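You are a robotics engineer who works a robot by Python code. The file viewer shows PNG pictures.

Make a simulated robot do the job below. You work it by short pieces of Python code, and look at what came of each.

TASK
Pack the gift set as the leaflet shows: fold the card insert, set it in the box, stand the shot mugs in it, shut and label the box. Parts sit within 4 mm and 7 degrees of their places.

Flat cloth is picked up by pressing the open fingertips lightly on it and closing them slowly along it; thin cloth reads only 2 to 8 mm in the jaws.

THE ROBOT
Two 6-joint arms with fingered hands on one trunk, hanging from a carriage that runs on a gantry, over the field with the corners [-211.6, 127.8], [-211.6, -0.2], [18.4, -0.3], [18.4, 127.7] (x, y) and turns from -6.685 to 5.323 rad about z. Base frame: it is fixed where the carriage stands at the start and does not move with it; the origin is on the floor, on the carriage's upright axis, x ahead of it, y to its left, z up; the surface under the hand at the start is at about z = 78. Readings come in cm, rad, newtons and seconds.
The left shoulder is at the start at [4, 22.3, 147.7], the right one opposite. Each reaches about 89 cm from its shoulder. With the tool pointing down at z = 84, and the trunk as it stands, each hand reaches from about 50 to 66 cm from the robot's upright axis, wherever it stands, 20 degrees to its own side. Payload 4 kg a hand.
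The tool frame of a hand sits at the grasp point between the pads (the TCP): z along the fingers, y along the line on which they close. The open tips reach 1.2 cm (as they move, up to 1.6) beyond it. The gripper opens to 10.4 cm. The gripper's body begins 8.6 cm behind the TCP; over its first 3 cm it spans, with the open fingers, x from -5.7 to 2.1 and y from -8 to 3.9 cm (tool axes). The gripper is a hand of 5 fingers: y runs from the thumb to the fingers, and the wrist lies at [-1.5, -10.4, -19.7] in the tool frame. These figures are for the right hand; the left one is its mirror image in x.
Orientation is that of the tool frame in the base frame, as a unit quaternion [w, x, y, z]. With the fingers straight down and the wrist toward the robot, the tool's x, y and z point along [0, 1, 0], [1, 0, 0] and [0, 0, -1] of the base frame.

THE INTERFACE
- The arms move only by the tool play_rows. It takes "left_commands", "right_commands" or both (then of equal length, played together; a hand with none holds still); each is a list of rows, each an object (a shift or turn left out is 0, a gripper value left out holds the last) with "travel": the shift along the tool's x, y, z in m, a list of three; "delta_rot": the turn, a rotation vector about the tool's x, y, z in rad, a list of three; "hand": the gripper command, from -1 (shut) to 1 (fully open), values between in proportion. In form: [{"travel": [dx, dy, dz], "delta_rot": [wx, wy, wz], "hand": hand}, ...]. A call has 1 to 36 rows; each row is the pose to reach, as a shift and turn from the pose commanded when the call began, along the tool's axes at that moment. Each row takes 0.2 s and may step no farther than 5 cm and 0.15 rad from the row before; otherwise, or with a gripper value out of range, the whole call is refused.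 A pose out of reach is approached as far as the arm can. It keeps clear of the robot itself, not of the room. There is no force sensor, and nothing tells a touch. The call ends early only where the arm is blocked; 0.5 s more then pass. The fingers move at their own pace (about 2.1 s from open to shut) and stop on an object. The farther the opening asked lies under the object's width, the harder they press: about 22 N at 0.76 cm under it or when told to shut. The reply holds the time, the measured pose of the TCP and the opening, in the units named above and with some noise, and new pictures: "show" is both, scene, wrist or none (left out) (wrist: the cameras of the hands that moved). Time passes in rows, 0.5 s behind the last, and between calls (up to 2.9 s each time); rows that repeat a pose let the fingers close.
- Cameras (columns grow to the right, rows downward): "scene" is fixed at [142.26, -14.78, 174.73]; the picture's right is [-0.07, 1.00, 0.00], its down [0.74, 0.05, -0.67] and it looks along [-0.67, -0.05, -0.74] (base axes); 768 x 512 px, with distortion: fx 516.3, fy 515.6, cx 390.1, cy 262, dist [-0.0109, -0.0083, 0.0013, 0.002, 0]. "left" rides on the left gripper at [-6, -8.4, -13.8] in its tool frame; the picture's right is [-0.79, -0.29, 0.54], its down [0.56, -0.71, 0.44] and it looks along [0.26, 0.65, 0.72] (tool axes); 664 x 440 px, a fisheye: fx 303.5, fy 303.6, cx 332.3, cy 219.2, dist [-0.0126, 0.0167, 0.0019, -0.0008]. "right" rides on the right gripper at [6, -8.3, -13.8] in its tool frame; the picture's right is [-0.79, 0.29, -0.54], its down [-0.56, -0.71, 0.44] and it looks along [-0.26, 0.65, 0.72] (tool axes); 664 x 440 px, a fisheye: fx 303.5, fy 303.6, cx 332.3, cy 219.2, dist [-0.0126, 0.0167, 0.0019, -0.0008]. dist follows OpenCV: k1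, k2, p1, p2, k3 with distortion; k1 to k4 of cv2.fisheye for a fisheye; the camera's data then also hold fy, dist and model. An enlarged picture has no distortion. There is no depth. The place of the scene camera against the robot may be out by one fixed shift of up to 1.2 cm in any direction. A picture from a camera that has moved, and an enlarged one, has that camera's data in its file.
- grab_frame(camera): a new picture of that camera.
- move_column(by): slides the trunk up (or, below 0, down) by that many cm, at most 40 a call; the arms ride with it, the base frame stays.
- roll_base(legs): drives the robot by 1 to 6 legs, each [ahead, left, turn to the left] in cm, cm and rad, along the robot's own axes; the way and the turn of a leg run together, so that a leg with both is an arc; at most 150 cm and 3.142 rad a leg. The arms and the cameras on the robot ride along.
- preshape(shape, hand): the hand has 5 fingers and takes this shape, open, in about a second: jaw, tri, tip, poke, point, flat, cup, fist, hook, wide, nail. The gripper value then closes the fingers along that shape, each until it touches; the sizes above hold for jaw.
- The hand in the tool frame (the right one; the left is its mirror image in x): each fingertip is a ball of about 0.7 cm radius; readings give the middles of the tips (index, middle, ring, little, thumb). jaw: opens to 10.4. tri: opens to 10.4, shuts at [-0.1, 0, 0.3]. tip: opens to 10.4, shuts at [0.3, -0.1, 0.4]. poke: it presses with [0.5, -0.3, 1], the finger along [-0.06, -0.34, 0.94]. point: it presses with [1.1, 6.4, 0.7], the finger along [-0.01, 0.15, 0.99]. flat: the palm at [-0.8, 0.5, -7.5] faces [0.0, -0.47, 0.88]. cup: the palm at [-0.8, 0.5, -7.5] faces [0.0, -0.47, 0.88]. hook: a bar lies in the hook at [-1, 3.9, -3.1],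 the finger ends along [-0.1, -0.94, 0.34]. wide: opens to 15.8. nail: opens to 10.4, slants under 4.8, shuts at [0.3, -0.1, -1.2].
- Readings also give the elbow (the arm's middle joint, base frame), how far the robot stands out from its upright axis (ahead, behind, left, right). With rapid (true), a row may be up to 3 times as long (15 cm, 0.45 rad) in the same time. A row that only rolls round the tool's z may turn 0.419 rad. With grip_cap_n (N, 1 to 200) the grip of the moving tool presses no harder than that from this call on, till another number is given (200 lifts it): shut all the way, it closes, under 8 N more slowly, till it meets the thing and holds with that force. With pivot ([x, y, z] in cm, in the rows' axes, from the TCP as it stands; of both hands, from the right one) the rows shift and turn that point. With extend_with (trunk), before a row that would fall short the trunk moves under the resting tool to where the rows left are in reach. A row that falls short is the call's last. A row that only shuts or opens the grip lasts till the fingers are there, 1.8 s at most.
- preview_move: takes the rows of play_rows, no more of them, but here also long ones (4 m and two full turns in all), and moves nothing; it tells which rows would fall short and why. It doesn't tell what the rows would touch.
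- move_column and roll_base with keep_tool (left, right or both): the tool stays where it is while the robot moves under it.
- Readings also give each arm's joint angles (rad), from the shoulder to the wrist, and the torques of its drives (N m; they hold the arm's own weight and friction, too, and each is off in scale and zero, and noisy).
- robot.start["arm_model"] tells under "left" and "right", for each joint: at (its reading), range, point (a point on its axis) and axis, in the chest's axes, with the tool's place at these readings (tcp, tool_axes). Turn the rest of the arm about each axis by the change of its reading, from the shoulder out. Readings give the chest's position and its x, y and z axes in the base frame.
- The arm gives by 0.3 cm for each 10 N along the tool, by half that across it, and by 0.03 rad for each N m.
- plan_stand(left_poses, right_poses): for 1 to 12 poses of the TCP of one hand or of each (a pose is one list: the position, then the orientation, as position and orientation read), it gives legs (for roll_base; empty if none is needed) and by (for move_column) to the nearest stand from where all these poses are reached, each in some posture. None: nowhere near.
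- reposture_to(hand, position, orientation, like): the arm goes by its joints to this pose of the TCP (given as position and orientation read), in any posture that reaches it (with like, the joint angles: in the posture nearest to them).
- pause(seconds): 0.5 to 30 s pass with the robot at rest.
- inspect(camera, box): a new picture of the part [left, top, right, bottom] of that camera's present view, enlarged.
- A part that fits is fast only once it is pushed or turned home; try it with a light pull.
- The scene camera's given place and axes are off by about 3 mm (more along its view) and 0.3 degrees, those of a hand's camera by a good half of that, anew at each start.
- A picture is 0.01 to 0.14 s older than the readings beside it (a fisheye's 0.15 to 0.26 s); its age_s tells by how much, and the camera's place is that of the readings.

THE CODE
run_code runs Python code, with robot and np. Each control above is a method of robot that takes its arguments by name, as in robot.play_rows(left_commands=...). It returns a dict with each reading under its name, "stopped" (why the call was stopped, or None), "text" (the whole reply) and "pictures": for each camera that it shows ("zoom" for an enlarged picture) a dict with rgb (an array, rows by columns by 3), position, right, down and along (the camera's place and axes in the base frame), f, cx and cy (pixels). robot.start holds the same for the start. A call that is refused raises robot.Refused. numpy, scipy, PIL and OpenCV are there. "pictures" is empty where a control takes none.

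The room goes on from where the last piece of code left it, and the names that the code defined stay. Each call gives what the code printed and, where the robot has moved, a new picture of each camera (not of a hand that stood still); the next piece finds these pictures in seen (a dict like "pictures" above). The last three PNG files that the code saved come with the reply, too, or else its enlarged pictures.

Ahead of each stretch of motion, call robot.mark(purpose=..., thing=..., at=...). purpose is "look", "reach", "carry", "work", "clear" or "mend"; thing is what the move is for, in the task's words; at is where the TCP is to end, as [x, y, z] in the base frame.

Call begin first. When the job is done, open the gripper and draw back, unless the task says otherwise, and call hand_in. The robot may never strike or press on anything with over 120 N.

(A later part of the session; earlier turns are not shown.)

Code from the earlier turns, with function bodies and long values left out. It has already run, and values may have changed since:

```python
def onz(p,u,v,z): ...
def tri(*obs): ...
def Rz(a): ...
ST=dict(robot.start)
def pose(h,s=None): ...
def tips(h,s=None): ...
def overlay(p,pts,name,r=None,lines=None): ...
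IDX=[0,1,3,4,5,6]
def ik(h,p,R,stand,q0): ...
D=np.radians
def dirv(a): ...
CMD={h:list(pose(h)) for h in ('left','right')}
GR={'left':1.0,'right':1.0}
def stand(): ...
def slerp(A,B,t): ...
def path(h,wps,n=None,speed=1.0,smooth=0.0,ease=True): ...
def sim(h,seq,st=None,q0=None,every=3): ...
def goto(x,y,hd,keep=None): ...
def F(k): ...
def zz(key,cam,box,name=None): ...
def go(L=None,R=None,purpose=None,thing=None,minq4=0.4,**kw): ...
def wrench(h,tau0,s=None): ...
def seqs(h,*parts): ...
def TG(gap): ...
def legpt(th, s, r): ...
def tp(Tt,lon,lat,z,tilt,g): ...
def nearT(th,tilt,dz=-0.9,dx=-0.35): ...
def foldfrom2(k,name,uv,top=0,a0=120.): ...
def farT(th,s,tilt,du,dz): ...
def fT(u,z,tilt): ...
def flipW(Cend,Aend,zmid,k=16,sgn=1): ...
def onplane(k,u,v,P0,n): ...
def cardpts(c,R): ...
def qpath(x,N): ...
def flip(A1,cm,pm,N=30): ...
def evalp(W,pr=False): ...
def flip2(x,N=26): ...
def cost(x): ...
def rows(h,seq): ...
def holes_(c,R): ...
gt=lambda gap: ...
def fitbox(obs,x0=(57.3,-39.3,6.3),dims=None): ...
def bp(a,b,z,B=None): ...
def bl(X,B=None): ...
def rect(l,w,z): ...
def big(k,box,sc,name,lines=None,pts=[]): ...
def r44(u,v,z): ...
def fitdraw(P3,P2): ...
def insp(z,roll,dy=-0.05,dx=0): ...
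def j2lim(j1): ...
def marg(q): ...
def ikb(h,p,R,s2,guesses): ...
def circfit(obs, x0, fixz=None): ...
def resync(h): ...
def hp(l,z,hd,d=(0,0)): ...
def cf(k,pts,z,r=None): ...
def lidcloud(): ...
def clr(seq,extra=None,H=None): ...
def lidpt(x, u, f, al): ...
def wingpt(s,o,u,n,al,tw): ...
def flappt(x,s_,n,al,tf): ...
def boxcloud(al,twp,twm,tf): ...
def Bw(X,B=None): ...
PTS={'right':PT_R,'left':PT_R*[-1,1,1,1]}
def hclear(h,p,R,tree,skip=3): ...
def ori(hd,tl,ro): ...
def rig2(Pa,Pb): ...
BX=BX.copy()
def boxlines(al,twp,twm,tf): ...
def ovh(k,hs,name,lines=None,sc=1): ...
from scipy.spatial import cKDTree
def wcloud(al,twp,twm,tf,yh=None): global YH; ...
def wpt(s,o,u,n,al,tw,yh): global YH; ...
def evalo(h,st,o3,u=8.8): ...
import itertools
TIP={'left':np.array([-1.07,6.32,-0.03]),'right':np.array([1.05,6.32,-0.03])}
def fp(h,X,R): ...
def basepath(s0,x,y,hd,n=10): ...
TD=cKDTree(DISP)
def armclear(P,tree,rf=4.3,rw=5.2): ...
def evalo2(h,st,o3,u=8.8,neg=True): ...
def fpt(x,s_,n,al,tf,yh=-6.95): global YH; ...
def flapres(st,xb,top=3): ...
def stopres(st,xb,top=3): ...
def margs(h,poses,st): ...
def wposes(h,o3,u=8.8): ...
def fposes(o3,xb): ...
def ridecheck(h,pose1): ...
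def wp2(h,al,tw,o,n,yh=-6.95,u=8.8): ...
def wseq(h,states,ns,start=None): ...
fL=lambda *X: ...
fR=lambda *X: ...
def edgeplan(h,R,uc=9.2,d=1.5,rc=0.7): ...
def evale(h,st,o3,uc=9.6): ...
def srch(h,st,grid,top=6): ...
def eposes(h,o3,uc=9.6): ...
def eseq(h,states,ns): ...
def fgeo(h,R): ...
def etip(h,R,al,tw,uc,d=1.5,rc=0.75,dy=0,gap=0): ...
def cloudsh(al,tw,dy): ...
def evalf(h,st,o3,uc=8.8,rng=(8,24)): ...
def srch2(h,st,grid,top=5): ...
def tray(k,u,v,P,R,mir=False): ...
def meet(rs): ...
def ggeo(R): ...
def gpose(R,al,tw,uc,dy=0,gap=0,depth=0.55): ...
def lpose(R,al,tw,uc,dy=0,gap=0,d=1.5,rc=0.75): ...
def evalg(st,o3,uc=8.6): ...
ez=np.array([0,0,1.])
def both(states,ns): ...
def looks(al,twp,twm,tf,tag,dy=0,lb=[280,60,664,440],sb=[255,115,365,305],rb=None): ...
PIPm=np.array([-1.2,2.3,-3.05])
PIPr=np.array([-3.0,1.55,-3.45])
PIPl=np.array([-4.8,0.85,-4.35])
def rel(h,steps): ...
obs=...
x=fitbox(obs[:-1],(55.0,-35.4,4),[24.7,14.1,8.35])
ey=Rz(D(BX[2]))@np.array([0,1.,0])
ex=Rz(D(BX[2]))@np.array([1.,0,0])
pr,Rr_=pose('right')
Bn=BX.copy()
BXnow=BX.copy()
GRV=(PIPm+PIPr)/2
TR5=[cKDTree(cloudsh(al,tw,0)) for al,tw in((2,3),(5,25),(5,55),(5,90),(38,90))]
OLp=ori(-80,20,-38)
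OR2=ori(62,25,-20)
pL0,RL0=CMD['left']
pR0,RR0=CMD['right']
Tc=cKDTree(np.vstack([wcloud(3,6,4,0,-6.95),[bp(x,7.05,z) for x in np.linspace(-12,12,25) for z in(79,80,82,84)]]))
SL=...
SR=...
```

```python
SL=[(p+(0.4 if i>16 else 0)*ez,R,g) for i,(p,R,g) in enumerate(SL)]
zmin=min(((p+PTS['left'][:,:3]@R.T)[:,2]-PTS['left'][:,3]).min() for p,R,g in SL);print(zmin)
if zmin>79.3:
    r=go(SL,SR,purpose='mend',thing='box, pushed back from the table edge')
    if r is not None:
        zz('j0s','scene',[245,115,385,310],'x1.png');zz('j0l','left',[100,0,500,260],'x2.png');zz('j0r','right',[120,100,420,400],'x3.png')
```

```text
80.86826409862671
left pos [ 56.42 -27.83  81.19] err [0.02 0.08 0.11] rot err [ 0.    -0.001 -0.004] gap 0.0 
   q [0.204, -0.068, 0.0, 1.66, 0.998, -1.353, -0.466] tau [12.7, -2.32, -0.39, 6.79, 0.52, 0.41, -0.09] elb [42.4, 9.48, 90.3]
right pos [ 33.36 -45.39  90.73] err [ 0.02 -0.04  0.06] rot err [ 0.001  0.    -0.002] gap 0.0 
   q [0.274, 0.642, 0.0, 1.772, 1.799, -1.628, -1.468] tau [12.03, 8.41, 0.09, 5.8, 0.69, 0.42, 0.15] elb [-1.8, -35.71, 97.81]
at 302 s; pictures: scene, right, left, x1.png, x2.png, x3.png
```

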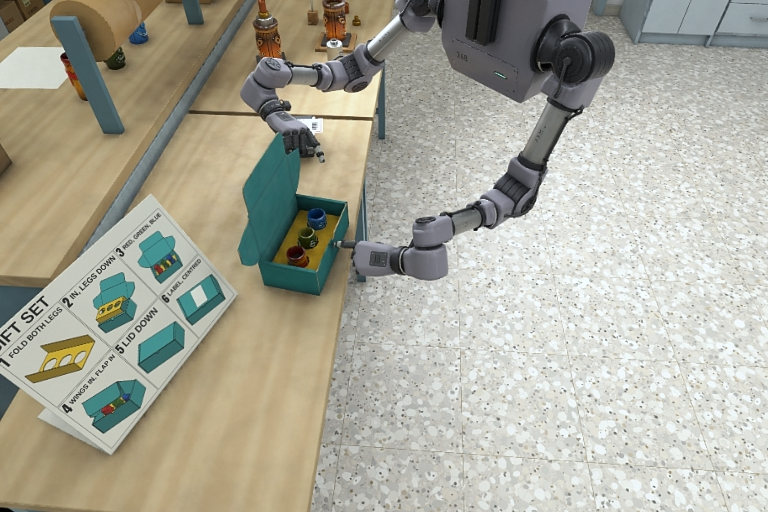

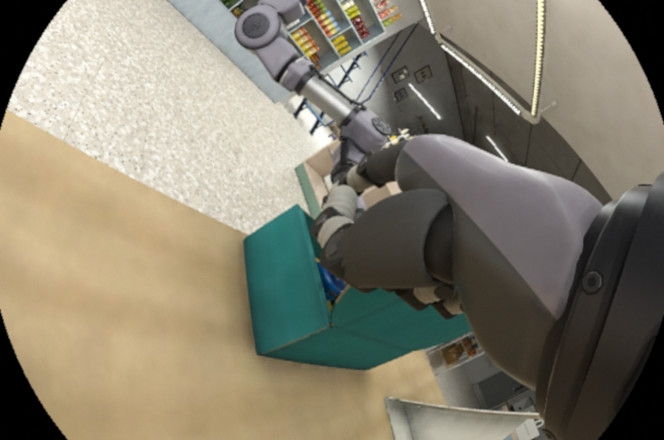

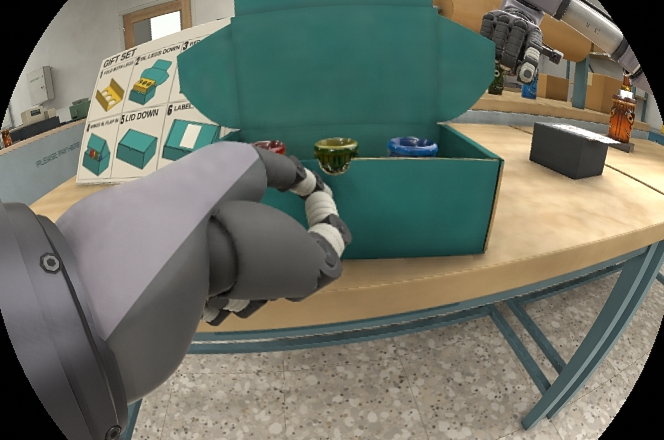

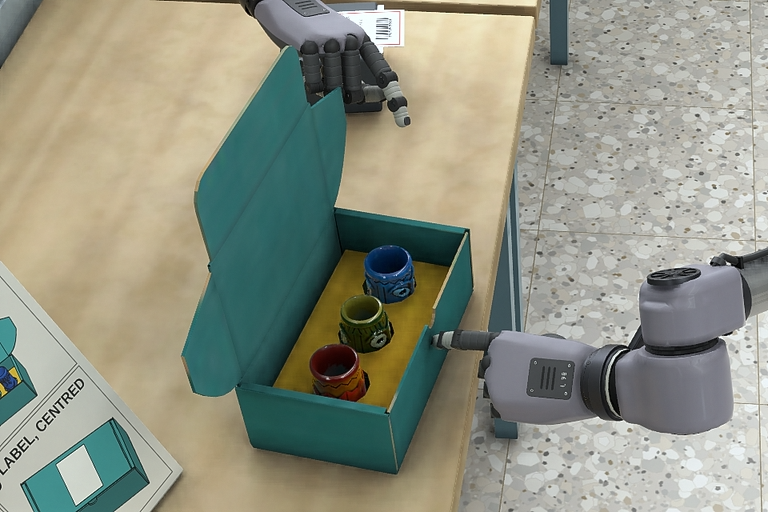

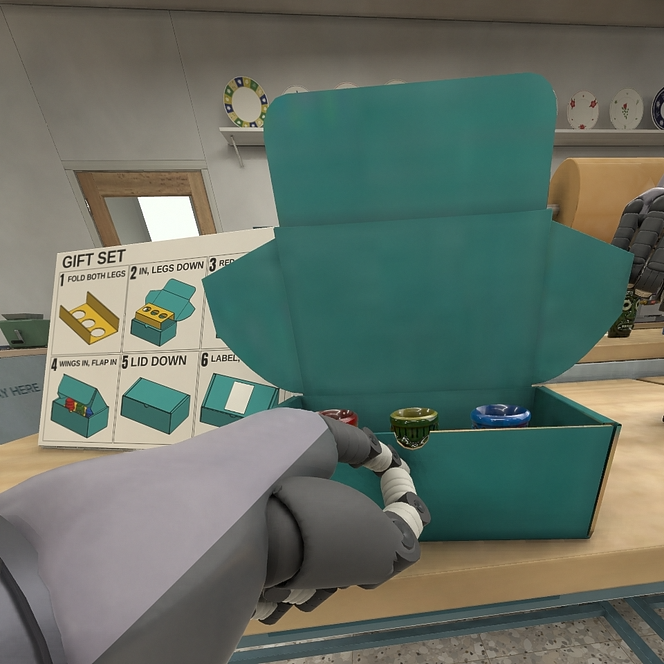

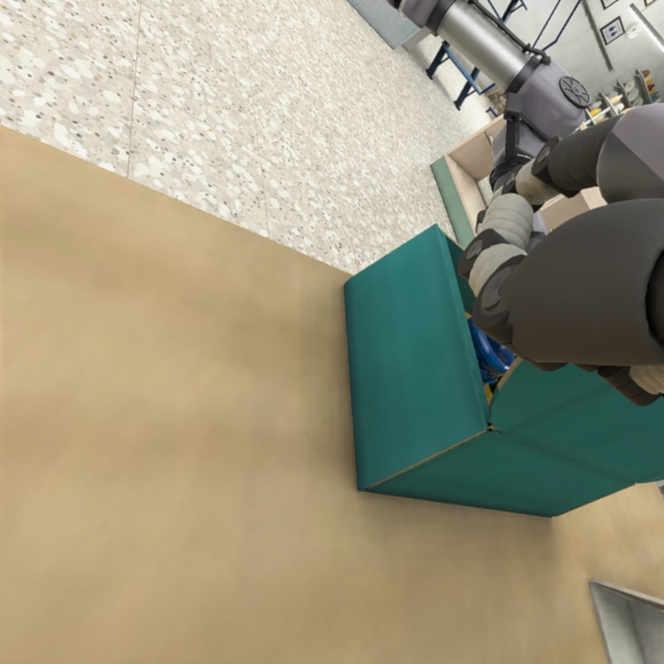

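```python
obs=[('j0s',(1,-1,0),252,448),('j0s',(1,1,0),397,474),('j0s',(-1,1,1),470,230),('j0s',(-1,-1,1),334,208),('j0s',(1,-1,1),236,389),('j0r',(-1,1,0),344,284),('j0r',(-1,-1,0),358,490),('j0r',(-1,1,1),437,223),('j0r',(1,-1,0),552,517),('j0l',(-1,1,0),593,538),('j0l',(-1,1,1),622,425)]
x=fitbox(obs,(53.5,-40,-12),[24.7,14.1,8.35])
BX[:3]=x
ey=Rz(D(BX[2]))@np.array([0,1.,0]);ex=Rz(D(BX[2]))@np.array([1.,0,0])
pr,Rr_=pose('right');print([bl(pr+Rr_@P_).round(2) for P_ in(PIPm,PIPr,PIPl)],bl(tips('left')[0]).round(2))
zz('j1s','scene',[275,125,325,175],'x1.png');zz('j1l','left',[460,10,560,110],'x2.png')
X,e=tri((F('j0s'),341,87),(F('j0l'),633,252));print('-x corner',bl(X).round(2),e)
X,e=tri((F('j0s'),182,356),(F('j0l'),202,279));print('+x corner',bl(X).round(2),e)
overlay(F('j0s'),[],'o1.png',lines=boxlines(1,2,2,0))
```

```text
[ 54.42 -41.25  -9.07] [-1.5 -0.4 -0.3  2.  -3.3 -0.7 -3.6 -0.1 -2.8 -2.8  1.1 -3.1  1.7 -1.3
  2.2 -0.9 -1.9 -2.9  0.6  3.1  1.9 -1.8]
[array([-19.84,  -6.77,  94.67]), array([-18.73,  -8.32,  95.25]), array([-17.83,  -9.96,  96.28])] [ 0.9   7.9  84.11]
-x corner [-18.08  -6.84  96.81] [0.15, 0.15]
+x corner [18.41 -6.85 96.66] [0.03, 0.03]
at 302 s; pictures: x1.png, x2.png, o1.png
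```

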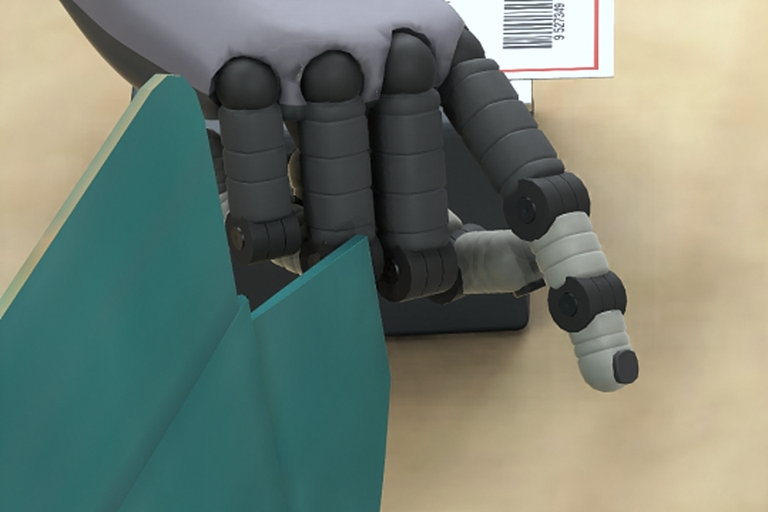

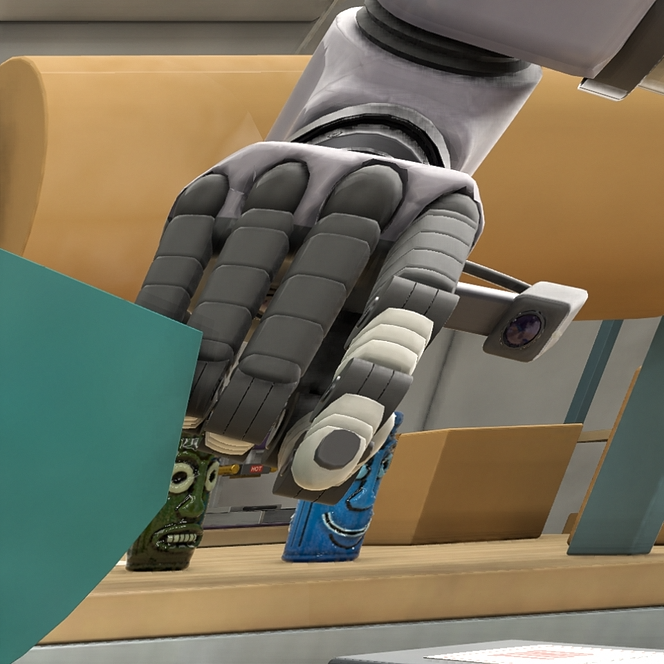

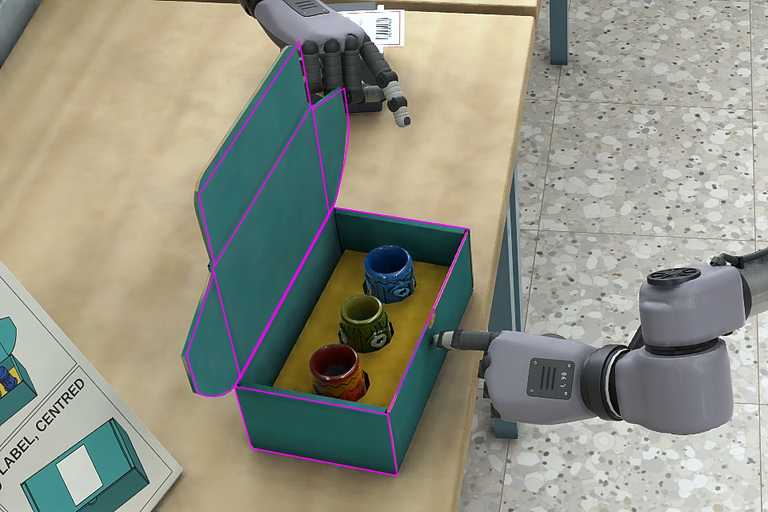

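```python
def ringpose(R,al,tw,uc=8.4,dy=0,gap=0,g0=24):
    psi,dz,w=ggeo(R);gam=tw+psi
    X=wingpt(-1,6.83-1.05*D(max(gam,g0)-g0)+gap,uc,1.05,al,tw)
    return bp(*(X+[0,dy,0]))-R@PIPr,R
def lpose(R,al,tw,uc=8.6,dy=0,gap=0,d=1.7,rc=0.9):
    s,f,psi,el,fw=fgeo('left',R);nh=np.array([-np.cos(D(psi)),np.sin(D(psi)),0]);tt=90-psi
    if tw<=tt: X=wingpt(1,7.0,uc,0.1,al,tw)-(rc+gap)*nh+d*f
    else: X=wingpt(1,7.0-d*np.sin(D(el))-0.7*D(tw-tt),uc+d*f[2],np.interp(tw,[tt,tt+12],[rc+0.1,0.85])+gap,al,tw)
    return fp('left',bp(*(X+[0,dy,0])),R)
b=BX[2]
for st in(stand(),(18.2,0,D(-44),123.56),(18.2,0,D(-50),123.56),(18.2,2,D(-52),123.56)):
    print('==',np.round(st,2))
    for o in((b-91,29,-12),(b-80,27,-22),(b-70,27,-30),(b-65,32,-36)):
        R=ori(*o);print('  L',np.round(o),np.round(fgeo('left',R)[2:4]),np.round(margs('left',[lpose(R,0,0,gap=0.6),lpose(R,5,45),lpose(R,5,93),lpose(R,38,90)],st)[0],2))
    Ra=ori(b+60,25,-20);Rb=ori(b+28,30,-10)
    print('  R',np.round(ggeo(Ra)[0]),np.round(ggeo(Rb)[0]),[np.round(margs('right',[p],st),2).tolist() for p in(ringpose(Ra,0,0),ringpose(Ra,5,25),ringpose(Rb,5,70),ringpose(Rb,5,93),ringpose(Rb,38,90))])
```

```text
== [ 18.28   4.97  -0.77 123.56]
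  L [-100.   29.  -12.] [19. 39.] -1
  L [-89.  27. -22.] [23. 41.] -1
  L [-79.  27. -30.] [23. 46.] -1
  L [-74.  32. -36.] [21. 53.] -1
  R 25.0 -2.0 [[0.54, 10.27], [0.43, 9.83], [0.18, 10.94], [0.23, 11.26], [0.27, 11.19]]
== [ 18.2    0.    -0.77 123.56]
  L [-100.   29.  -12.] [19. 39.] -1
  L [-89.  27. -22.] [23. 41.] 0.18
  L [-79.  27. -30.] [23. 46.] 0.39
  L [-74.  32. -36.] [21. 53.] 0.38
  R 25.0 -2.0 [[0.36, 9.42], [0.27, 8.66], [0.07, 10.99], [0.12, 11.66], [-0.11, 11.39]]
== [ 18.2    0.    -0.87 123.56]
  L [-100.   29.  -12.] [19. 39.] 0.34
  L [-89.  27. -22.] [23. 41.] 0.49
  L [-79.  27. -30.] [23. 46.] 0.62
  L [-74.  32. -36.] [21. 53.] 0.6
  R 25.0 -2.0 [[0.4, 7.54], [0.34, 7.7], [0.1, 11.87], [-0.26, 12.95], [-0.69, 11.4]]
== [ 18.2    2.    -0.91 123.56]
  L [-100.   29.  -12.] [19. 39.] 0.26
  L [-89.  27. -22.] [23. 41.] 0.42
  L [-79.  27. -30.] [23. 46.] 0.56
  L [-74.  32. -36.] [21. 53.] 0.55
  R 25.0 -2.0 [[0.32, 7.87], [0.3, 8.05], [0.2, 11.96], [-0.11, 13.01], [-0.55, 11.39]]
at 302 s; pictures: none, as the robot has not moved
```

```python
def withB(B,f):
    old=BX.copy();BX[:3]=B
    try: return f()
    finally: BX[:]=old
RaR=ori(60,25,-20);RbR=ori(28,30,-10);RlR=ori(-72,27,-27)
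def poses_at(B,al,tw,w):
    Rb=Rz(D(B[2]))
    return withB(B,lambda:(lpose(Rb@RlR,al,tw),ringpose(Rb@slerp(RaR,RbR,w),al,tw)))
B0=BX[:3].copy();print(withB([0,0,0],lambda:fgeo('left',RlR)[2:4]))
PL=[(B0,0,0,0),(B0,6,5,0),(B0,4,25,0),(B0+[0.8,0,4],4,45,0.45),(B0+[1.6,0,9],4,70,1),(B0+[2.5,0,14],4,93,1),(B0+[2.5,0,14],22,92,1),(B0+[2.5,0,14],40,90,1)]
for st in((18.2,0,D(-44),123.56),(18.2,1.5,D(-46),123.56),(18.2,3,D(-48),123.56),(18.2,5,D(-50),123.56),(18.2,5,D(-53),123.56)):
    Ps=[poses_at(*s) for s in PL]
    print(np.round(st,2),'L',[round(float(margs('left',[p[0]],st)[0]),2) for p in Ps],'R',[round(float(margs('right',[p[1]],st)[0]),2) for p in Ps],round(float(margs('right',[p[1] for p in Ps],st)[1]),1))
    print('    flap',withB(B0+[2.5,0,14],lambda:[round(float(margs('left',fposes(o,0),st)[0]),2) for o in((-70,0,-40),(-80,10,-30),(-70,0,-50),(-80,0,-40))]))
for s,p in zip(PL,Ps):
    T=withB(s[0],lambda:cKDTree(cloudsh(s[1],s[2],0)));idx=[i for i in range(30) if i not in(7,10)];S=PTS['right'][idx];d=T.query(p[1][0]+S[:,:3]@p[1][1].T)[0]-S[:,3]
    print(s[1:],(p[0][0]+p[0][1]@TIP['left']).round(1),(p[1][0]+p[1][1]@PIPr).round(1),np.round(hclear('left',*p[0],T,5),1),round(d.min(),1),idx[d.argmin()])
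```

```text
(np.float64(21.407722315447003), np.float64(43.86888086405998))
[ 18.2    0.    -0.77 123.56] L [0.46, 0.54, 0.67, 0.74, 0.75, 0.65, 0.7, 0.73] R [0.36, 0.31, 0.27, 0.23, 0.22, 0.35, 0.34, 0.36] 7.6
    flap [-0.04, 0.07, 0.13, -0.03]
[ 18.2    1.5   -0.8  123.56] L [0.43, 0.52, 0.66, 0.77, 0.78, 0.72, 0.71, 0.74] R [0.43, 0.39, 0.34, 0.3, 0.28, 0.42, 0.4, 0.43] 8.1
    flap [0.03, 0.1, 0.16, 0.0]
[ 18.2    3.    -0.84 123.56] L [0.4, 0.49, 0.64, 0.79, 0.81, 0.73, 0.72, 0.75] R [0.45, 0.46, 0.42, 0.37, 0.35, 0.43, 0.43, 0.46] 8.4
    flap [0.06, 0.13, 0.19, 0.03]
[ 18.2    5.    -0.87 123.56] L [0.32, 0.43, 0.59, 0.82, 0.84, 0.76, 0.74, 0.78] R [0.36, 0.37, 0.36, 0.44, 0.43, 0.4, 0.41, 0.43] 8.7
    flap [0.09, 0.16, 0.22, 0.06]
[ 18.2    5.    -0.93 123.56] L [0.46, 0.54, 0.68, 0.84, 0.85, 0.71, 0.7, 0.73] R [0.28, 0.28, 0.27, 0.35, 0.41, 0.34, 0.35, 0.38] 8.7
    flap [0.12, 0.19, 0.27, 0.1]
(0, 0, 0) [ 71.5 -52.6  93.9] [ 35.3 -46.3  94.9] [ 1.9 16. ] 0.4 12
(6, 5, 0) [ 71.7 -51.1  93.8] [ 35.6 -44.9  94.9] [ 1.9 16. ] 0.6 12
(4, 25, 0) [ 71.5 -49.   93.7] [ 36.5 -43.1  94.8] [ 1.9 16. ] 0.7 12
(4, 45, 0.45) [ 71.6 -45.6  93.5] [ 38.7 -42.5  94.6] [ 1.9 16. ] 0.9 12
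(4, 70, 1) [ 70.2 -42.6  93.5] [ 41.7 -42.3  94.5] [ 1.8 16. ] 0.8 9
(4, 93, 1) [ 68.8 -41.1  93.5] [ 45.  -43.   94.5] [ 1.9 16. ] 0.3 13
(22, 92, 1) [ 68.7 -39.3  91.3] [ 44.7 -40.9  92.2] [ 1.3 16. ] 0.4 13
(40, 90, 1) [ 68.8 -38.2  88.6] [ 44.4 -39.5  89.3] [ 0.4 16. ] 0.5 13
at 302 s; pictures: none, as the robot has not moved
```

```python
robot.mark(purpose='reach',thing='wings of the box lid',at=np.round(CMD['left'][0],1).tolist())
r=goto(18.2,3,-49,keep='both');resync('left');resync('right')
(pl,OL),(pr_,OR)=poses_at(B0,0,1,0)
T0=cKDTree(np.vstack([wcloud(0,1,1,0,-6.95),[bp(x,7.05,z) for x in np.linspace(-12,12,25) for z in(79,80,82,84)]]))
RL0=CMD['left'][1]
SL=path('left',[fp('left',bp(2,10.5,85),RL0),fp('left',bp(15,10.5,91),slerp(RL0,OL,0.5)),fp('left',bp(22,-0.5,94.3),slerp(RL0,OL,0.9)),fp('left',bp(20.6,-7.3,94.0),OL),(pl+0.5*ex-0.8*ey,OL)],speed=0.8,smooth=0.7)
SR=path('right',[(pr_-0.9*ex-0.35*ey,OR)],n=6)
cl=[round(float(hclear('left',p,R,T0,0)[0]),1) for p,R,g in SL];print(cl,[round(float(hclear('right',p,R,T0,0)[0]),1) for p,R,g in SR])
if min(cl[1:])>0.6:
    r=go(SL,SR,purpose='reach',thing='wings of the box lid')
    if r is not None:
        zz('k0l','left',[260,110,460,310]);zz('k0s','scene',[270,120,325,175]);zz('k0w','scene',[225,115,365,305])
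        pr,Rr_=pose('right');pts=[tips('left')[0],pr+Rr_@PIPm,pr+Rr_@PIPr]
        for i,k in enumerate('lsw'): overlay(F('k0'+k),pts,'o%d.png'%(i+1),r=0.9,lines=boxlines(0,1,1,0))
```

```text
stand [ 18.2     3.2    -0.867 123.43 ] None
left pos [ 56.44 -27.71  81.06] err [ 0.04  0.2  -0.02] rot err [ 0.002  0.002 -0.009] gap 0.0 
   q [0.103, 0.084, 0.0, 1.782, 1.112, -1.278, -0.396] tau [10.58, 1.25, -0.32, 6.98, 0.57, 0.39, -0.09] elb [44.0, 11.48, 89.86]
right pos [ 33.49 -45.24  90.77] err [0.15 0.11 0.1 ] rot err [-0.002 -0.001 -0.002] gap 0.0 
   q [0.332, 0.461, 0.0, 1.789, 1.672, -1.747, -1.424] tau [13.23, 6.35, 0.03, 6.45, 0.73, 0.47, 0.16] elb [0.36, -33.96, 95.31]
left shift [-0.02  0.15  0.01] vs meas [ 0.06  0.04 -0.03]
right shift [0.12 0.01 0.  ] vs meas [0.03 0.1  0.1 ]
[1.1, 2.4, 2.9, 3.1, 3.7, 4.4, 5.4, 6.7, 7.9, 8.4, 6.3, 3.9, 1.8, 1.3, 1.0] [0.5, 0.5, 0.6, 0.6, 0.6, 0.6]
left pos [ 71.92 -47.88  90.58] err [-0.16 -0.03  0.03] rot err [ 0.001  0.001 -0.005] gap 0.0 
   q [0.906, 0.002, 0.0, 0.812, 1.051, -1.073, -0.719] tau [23.13, -0.16, -0.43, 7.08, 0.59, 0.43, -0.09] elb [56.17, -7.38, 104.43]
right pos [ 33.29 -45.03  90.38] err [-0.09  0.02  0.  ] rot err [ 0.001 -0.003 -0.   ] gap 0.0 
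   q [0.208, 0.515, 0.0, 1.929, 1.621, -1.525, -1.321] tau [11.38, 6.88, 0.02, 6.19, 0.59, 0.57, 0.12] elb [-3.13, -32.39, 94.93]
at 307 s; pictures: scene, right, left, o1.png, o2.png, o3.png
```

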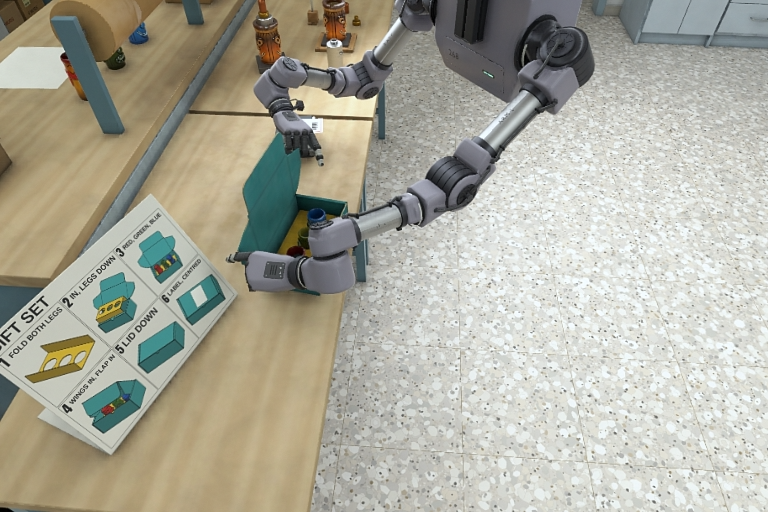

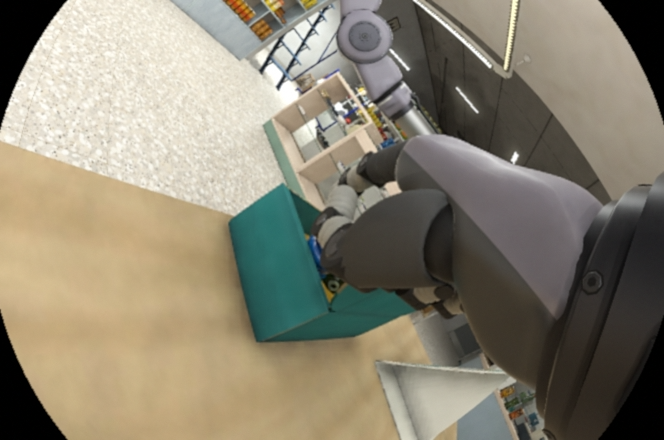

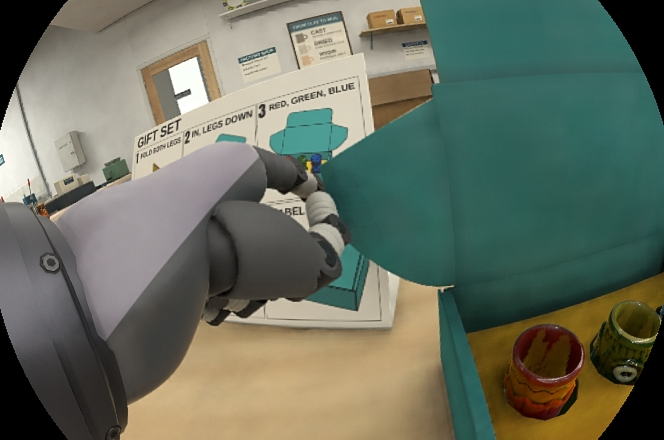

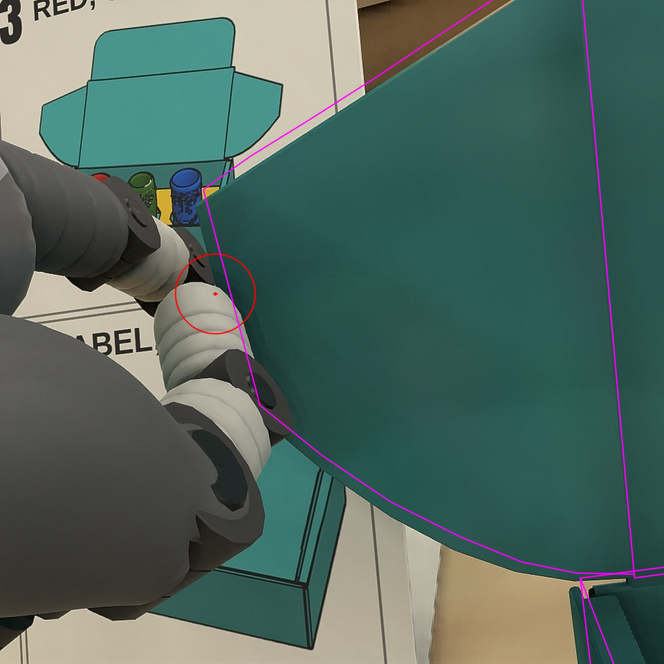

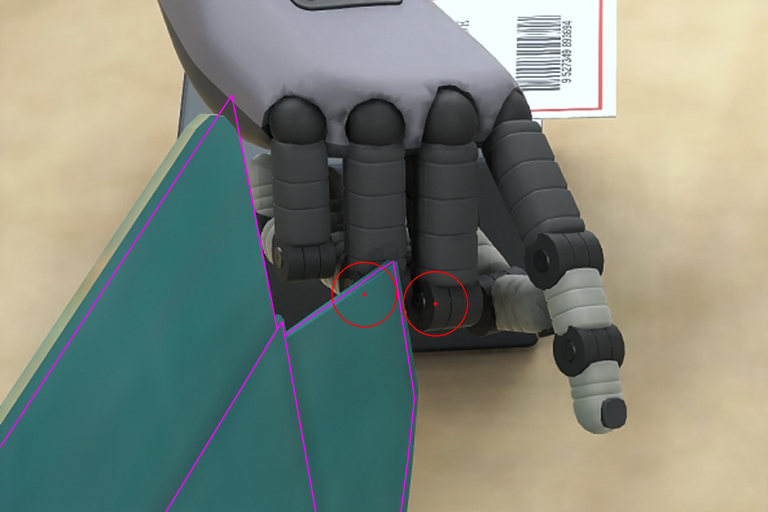

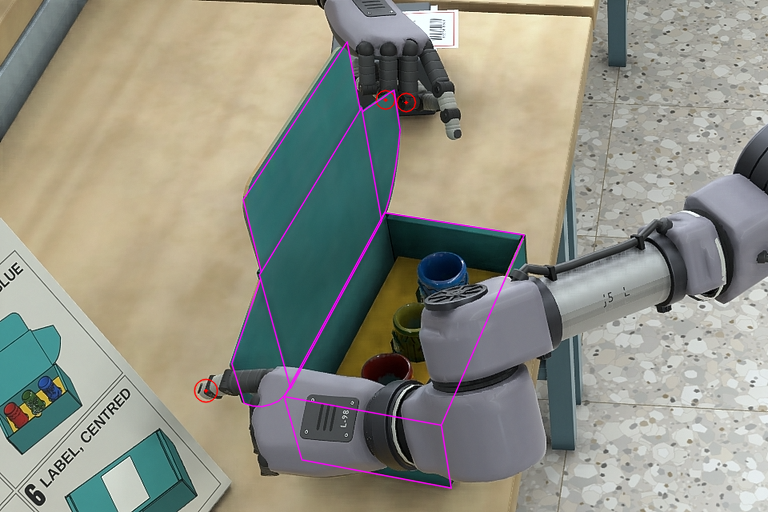

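```python
tauL0=np.array(ST['left_joint torques']);tauR0=np.array(ST['right_joint torques'])
SR=rel('right',[(0.45,0.1),(0.85,0.3),(1.05,0.65),(1.1,1.1),(1.1,1.6),(1.25,1.8),(1.45,2.05),(1.65,2.35),(1.8,2.65)])
SL=rel('left',[(-0.2,-0.05),(-0.4,0.0),(-0.45,0.6),(-0.45,1.3),(-0.45,2.05),(-0.6,2.25),(-0.8,2.5),(-1.0,2.8),(-1.15,3.1)])
r=go(SL,SR,purpose='work',thing='wings of the box lid')
def looks(al,twp,twm,tf,tag,dy=0,lb=[280,60,664,440],sb=[235,115,365,305],zb=[275,120,335,180]):
    zz(tag+'l','left',lb);zz(tag+'s','scene',sb);zz(tag+'z','scene',zb);Ls=[L+dy*ey for L in boxlines(al,twp,twm,tf)]
    pr,Rr_=pose('right');pts=[tips('left')[0],pr+Rr_@PIPm,pr+Rr_@PIPr]
    for i,k in enumerate('lsz'): overlay(F(tag+k),pts,'o%d.png'%(i+1),r=0.8,lines=Ls)
if r is not None:
    looks(3,18,18,0,'k1');print(wrench('left',tauL0),wrench('right',tauR0),ST['left_fingertips'][0])
```

```text
left pos [ 71.65 -44.6   90.44] err [ 0.22  0.01 -0.11] rot err [0.004 0.008 0.009] gap 0.0 
   q [0.766, 0.031, 0.0, 1.068, 1.026, -1.14, -0.602] tau [20.62, -3.63, -0.41, 7.08, 1.51, -0.86, -0.27] elb [55.34, -4.56, 100.81]
right pos [ 35.42 -42.63  90.43] err [-0.15  0.09  0.05] rot err [ 0.    -0.011 -0.002] gap 0.0 
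   q [0.197, 0.417, 0.0, 1.984, 1.529, -1.553, -1.279] tau [12.7, 2.89, 0.06, 6.69, 0.69, 1.55, 0.08] elb [-0.96, -30.68, 92.88]
[-7.03  1.63 -0.37 -0.18 -0.27 -0.08] [ 9.72  1.46 -1.76 -0.08  0.25 -0.05] [-1.13, 6.49, -0.15]
at 309 s; pictures: scene, right, left, o1.png, o2.png, o3.png
```

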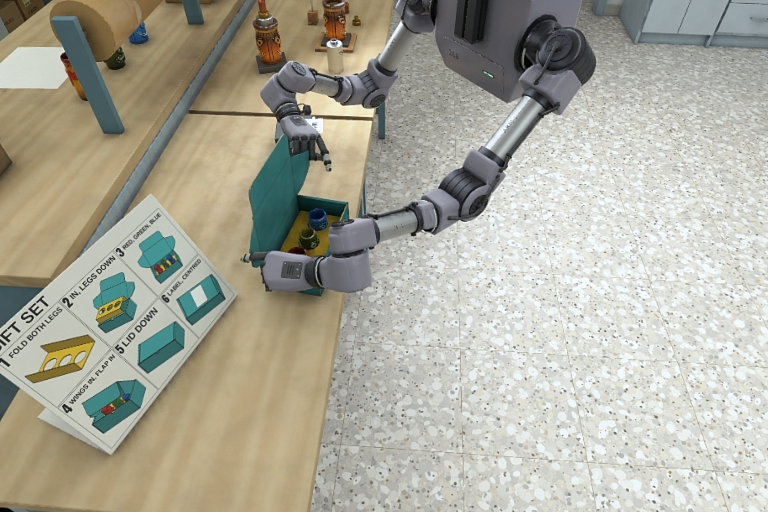

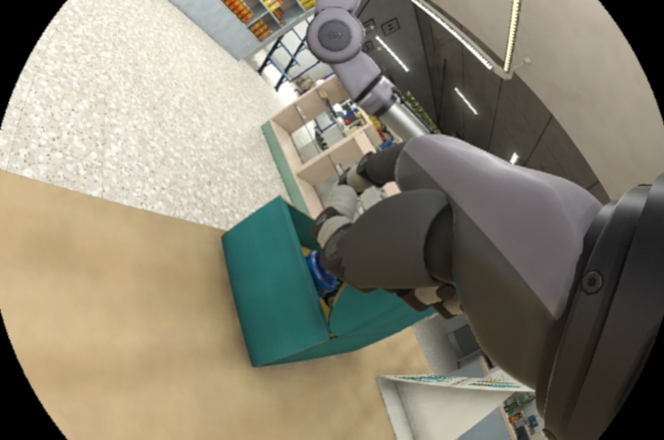

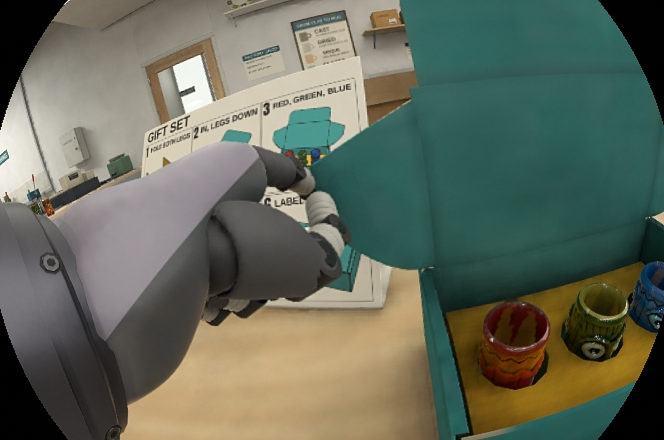

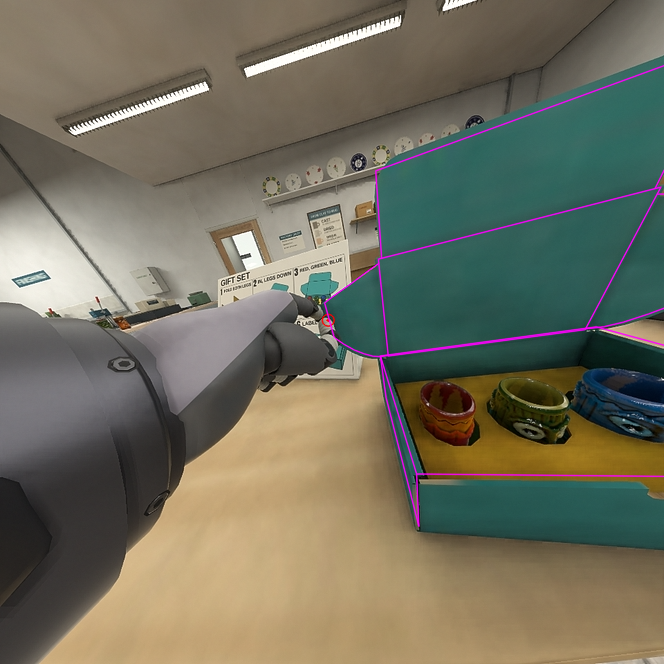

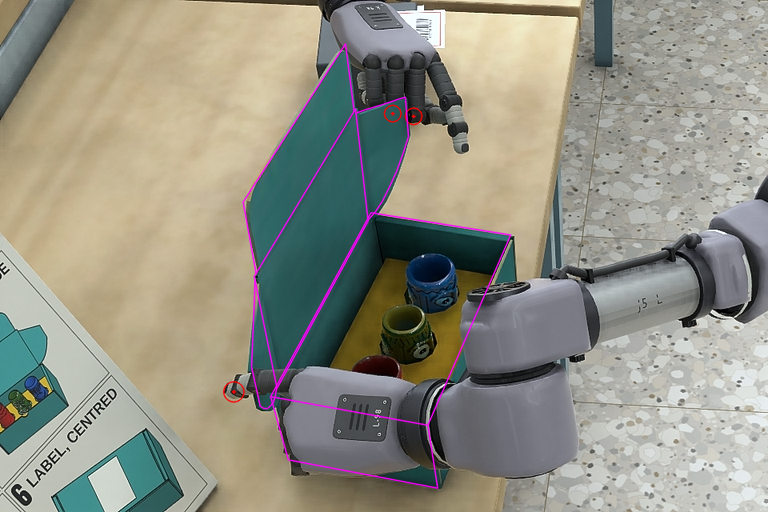

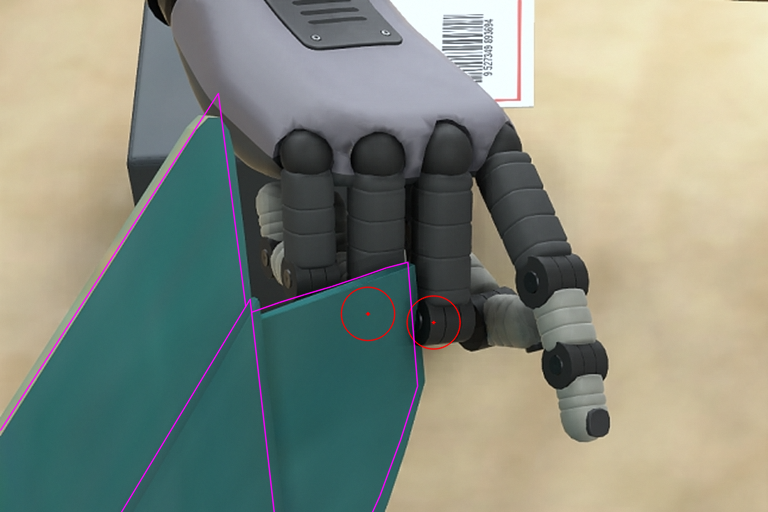

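```python
(pl,Rl_),(pr_,Rr_)=poses_at(B0,4,18,0)
Bm=Rz(D(B0[2]));offL=Bm.T@(CMD['left'][0]-pl);offR=Bm.T@(CMD['right'][0]-pr_);print(offL.round(2),offR.round(2))
def foldseq(states,ns,oL,oR):
    L=[];R_=[]
    for k,(a,b,n) in enumerate(zip(states[:-1],states[1:],ns)):
        for t in np.linspace(0,1,n+1)[1:]:
            s=[np.array(x)*(1-t)+np.array(y)*t for x,y in zip(a,b)];(pl,Rl_),(pr_,Rr_)=poses_at(*s);Bm=Rz(D(s[0][2]))
            L.append((pl+Bm@(np.array(oL[k])*(1-t)+np.array(oL[k+1])*t),Rl_,GR['left']));R_.append((pr_+Bm@(np.array(oR[k])*(1-t)+np.array(oR[k+1])*t),Rr_,GR['right']))
    return L,R_
stt=[(B0,4,18,0),(B0+[0.2,0,1],4,30,0.1),(B0+[0.8,0,4],4,46,0.45)]
SL,SR=foldseq(stt,(3,4),[offL]*3,[offR]*3)
r=go(SL,SR,purpose='work',thing='wings of the box lid')
def setB(B):
    global ex,ey
    BX[:3]=B;ey=Rz(D(BX[2]))@np.array([0,1.,0]);ex=Rz(D(BX[2]))@np.array([1.,0,0])
if r is not None:
    setB(stt[-1][0]);looks(4,46,46,0,'k2');print(wrench('left',tauL0),wrench('right',tauR0),ST['left_fingertips'][0])
```

```text
[-0.34 -0.34  0.17] [ 0.58 -0.22  0.09]
left pos [ 70.94 -40.48  90.34] err [ 0.01 -0.1  -0.01] rot err [-0.002  0.006 -0.008] gap 9.62 
   q [0.59, 0.065, 0.0, 1.36, 0.986, -1.155, -0.471] tau [18.76, 0.71, -0.35, 6.74, 0.57, 0.22, -0.16] elb [53.31, -0.65, 96.47]
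right pos [ 38.48 -40.82  90.36] err [0.02 0.06 0.04] rot err [-0.    -0.004 -0.005] gap 0.0 
   q [0.164, 0.283, 0.0, 2.046, 1.36, -1.51, -1.124] tau [10.75, 2.96, 0.18, 6.85, 0.68, 0.85, 0.11] elb [2.01, -27.37, 91.33]
[-1.19  2.93 -2.74 -0.39 -0.02  0.22] [ 7.02  3.82 -2.16 -0.23  0.18 -0.17] [-1.09, 6.29, 0.03]
at 311 s; pictures: scene, right, left, o1.png, o2.png, o3.png
```

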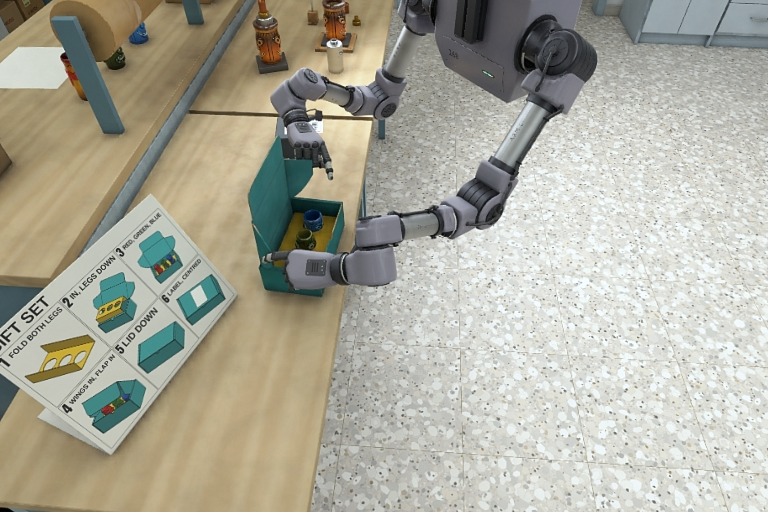

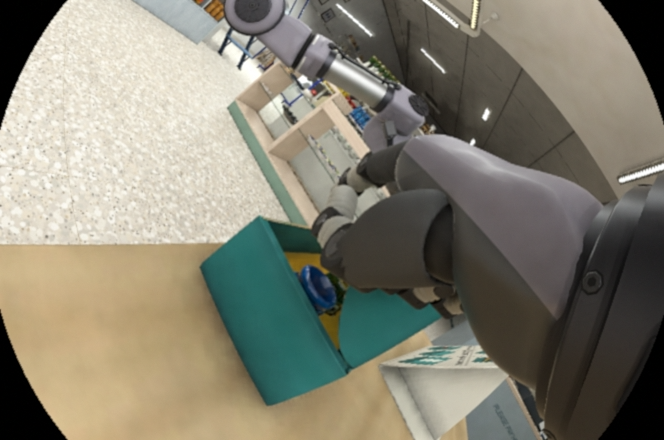

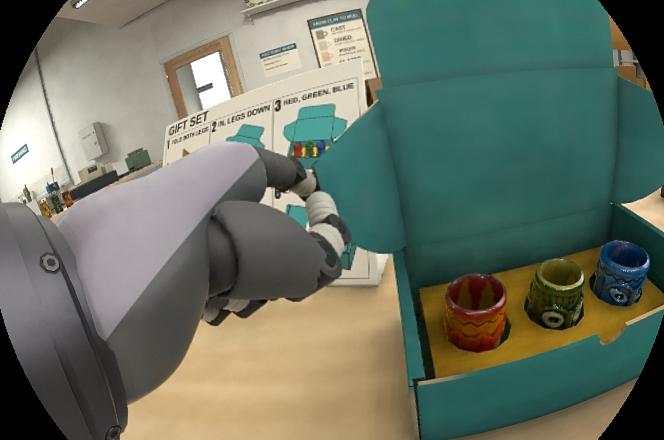

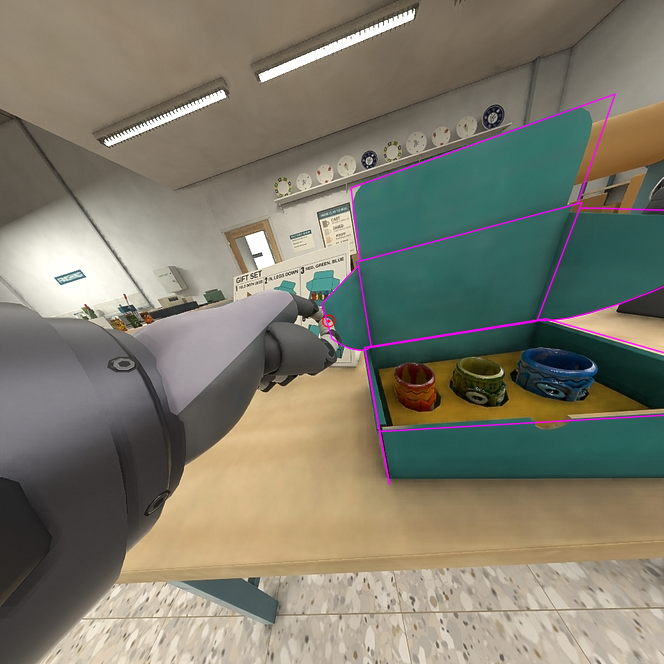

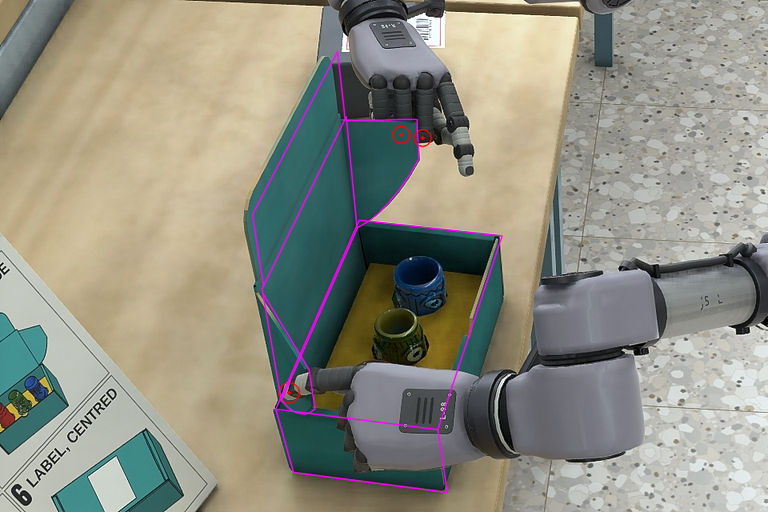

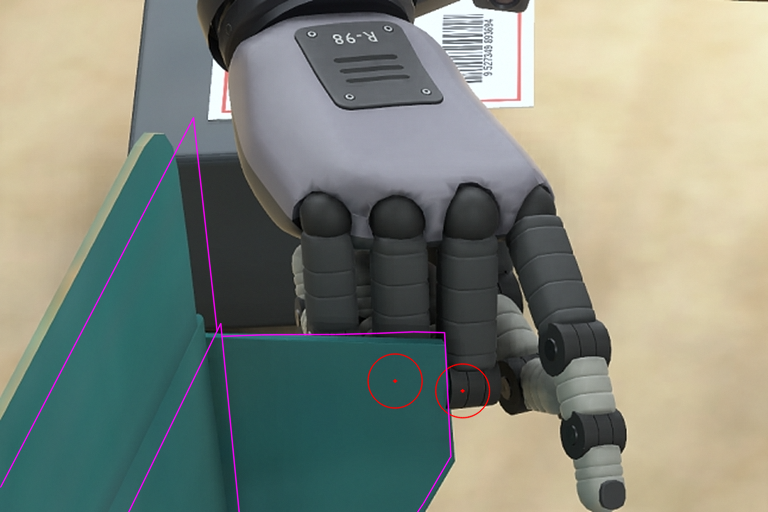

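```python
stt=[(B0+[0.8,0,4],4,46,0.45),(B0+[1.6,0,9],4,70,1),(B0+[2.5,0,14],4,94,1)]
SL,SR=foldseq(stt,(6,6),[offL,(-0.2,-0.25,0.17),(-0.1,-0.2,0.17)],[offR,(0.35,-0.25,0.09),(0.12,-0.3,0.09)])
r=go(SL,SR,purpose='work',thing='wings of the box lid')
if r is not None:
    setB(stt[-1][0]);looks(4,94,94,0,'k3',sb=[245,130,375,310],zb=[275,135,335,215]);print(ST['left_fingertips'][0])
```

```text
left pos [ 67.41 -36.06  90.45] err [-0.03 -0.06  0.13] rot err [ 0.     0.006 -0.001] gap 0.0 
   q [0.335, 0.003, 0.0, 1.74, 0.749, -1.108, -0.234] tau [14.06, -0.34, -0.41, 6.79, 0.46, 0.48, -0.16] elb [46.88, 3.83, 92.35]
right pos [ 44.5  -41.02  90.45] err [-0.01 -0.05  0.04] rot err [-0.001 -0.007 -0.005] gap 0.0 
   q [0.262, 0.073, 0.0, 1.93, 1.162, -1.55, -1.051] tau [13.63, -1.01, 0.14, 7.11, 0.78, 0.86, 0.16] elb [9.73, -25.09, 91.23]
[-1.24, 6.37, -0.01]
at 314 s; pictures: scene, right, left, o1.png, o2.png, o3.png
```

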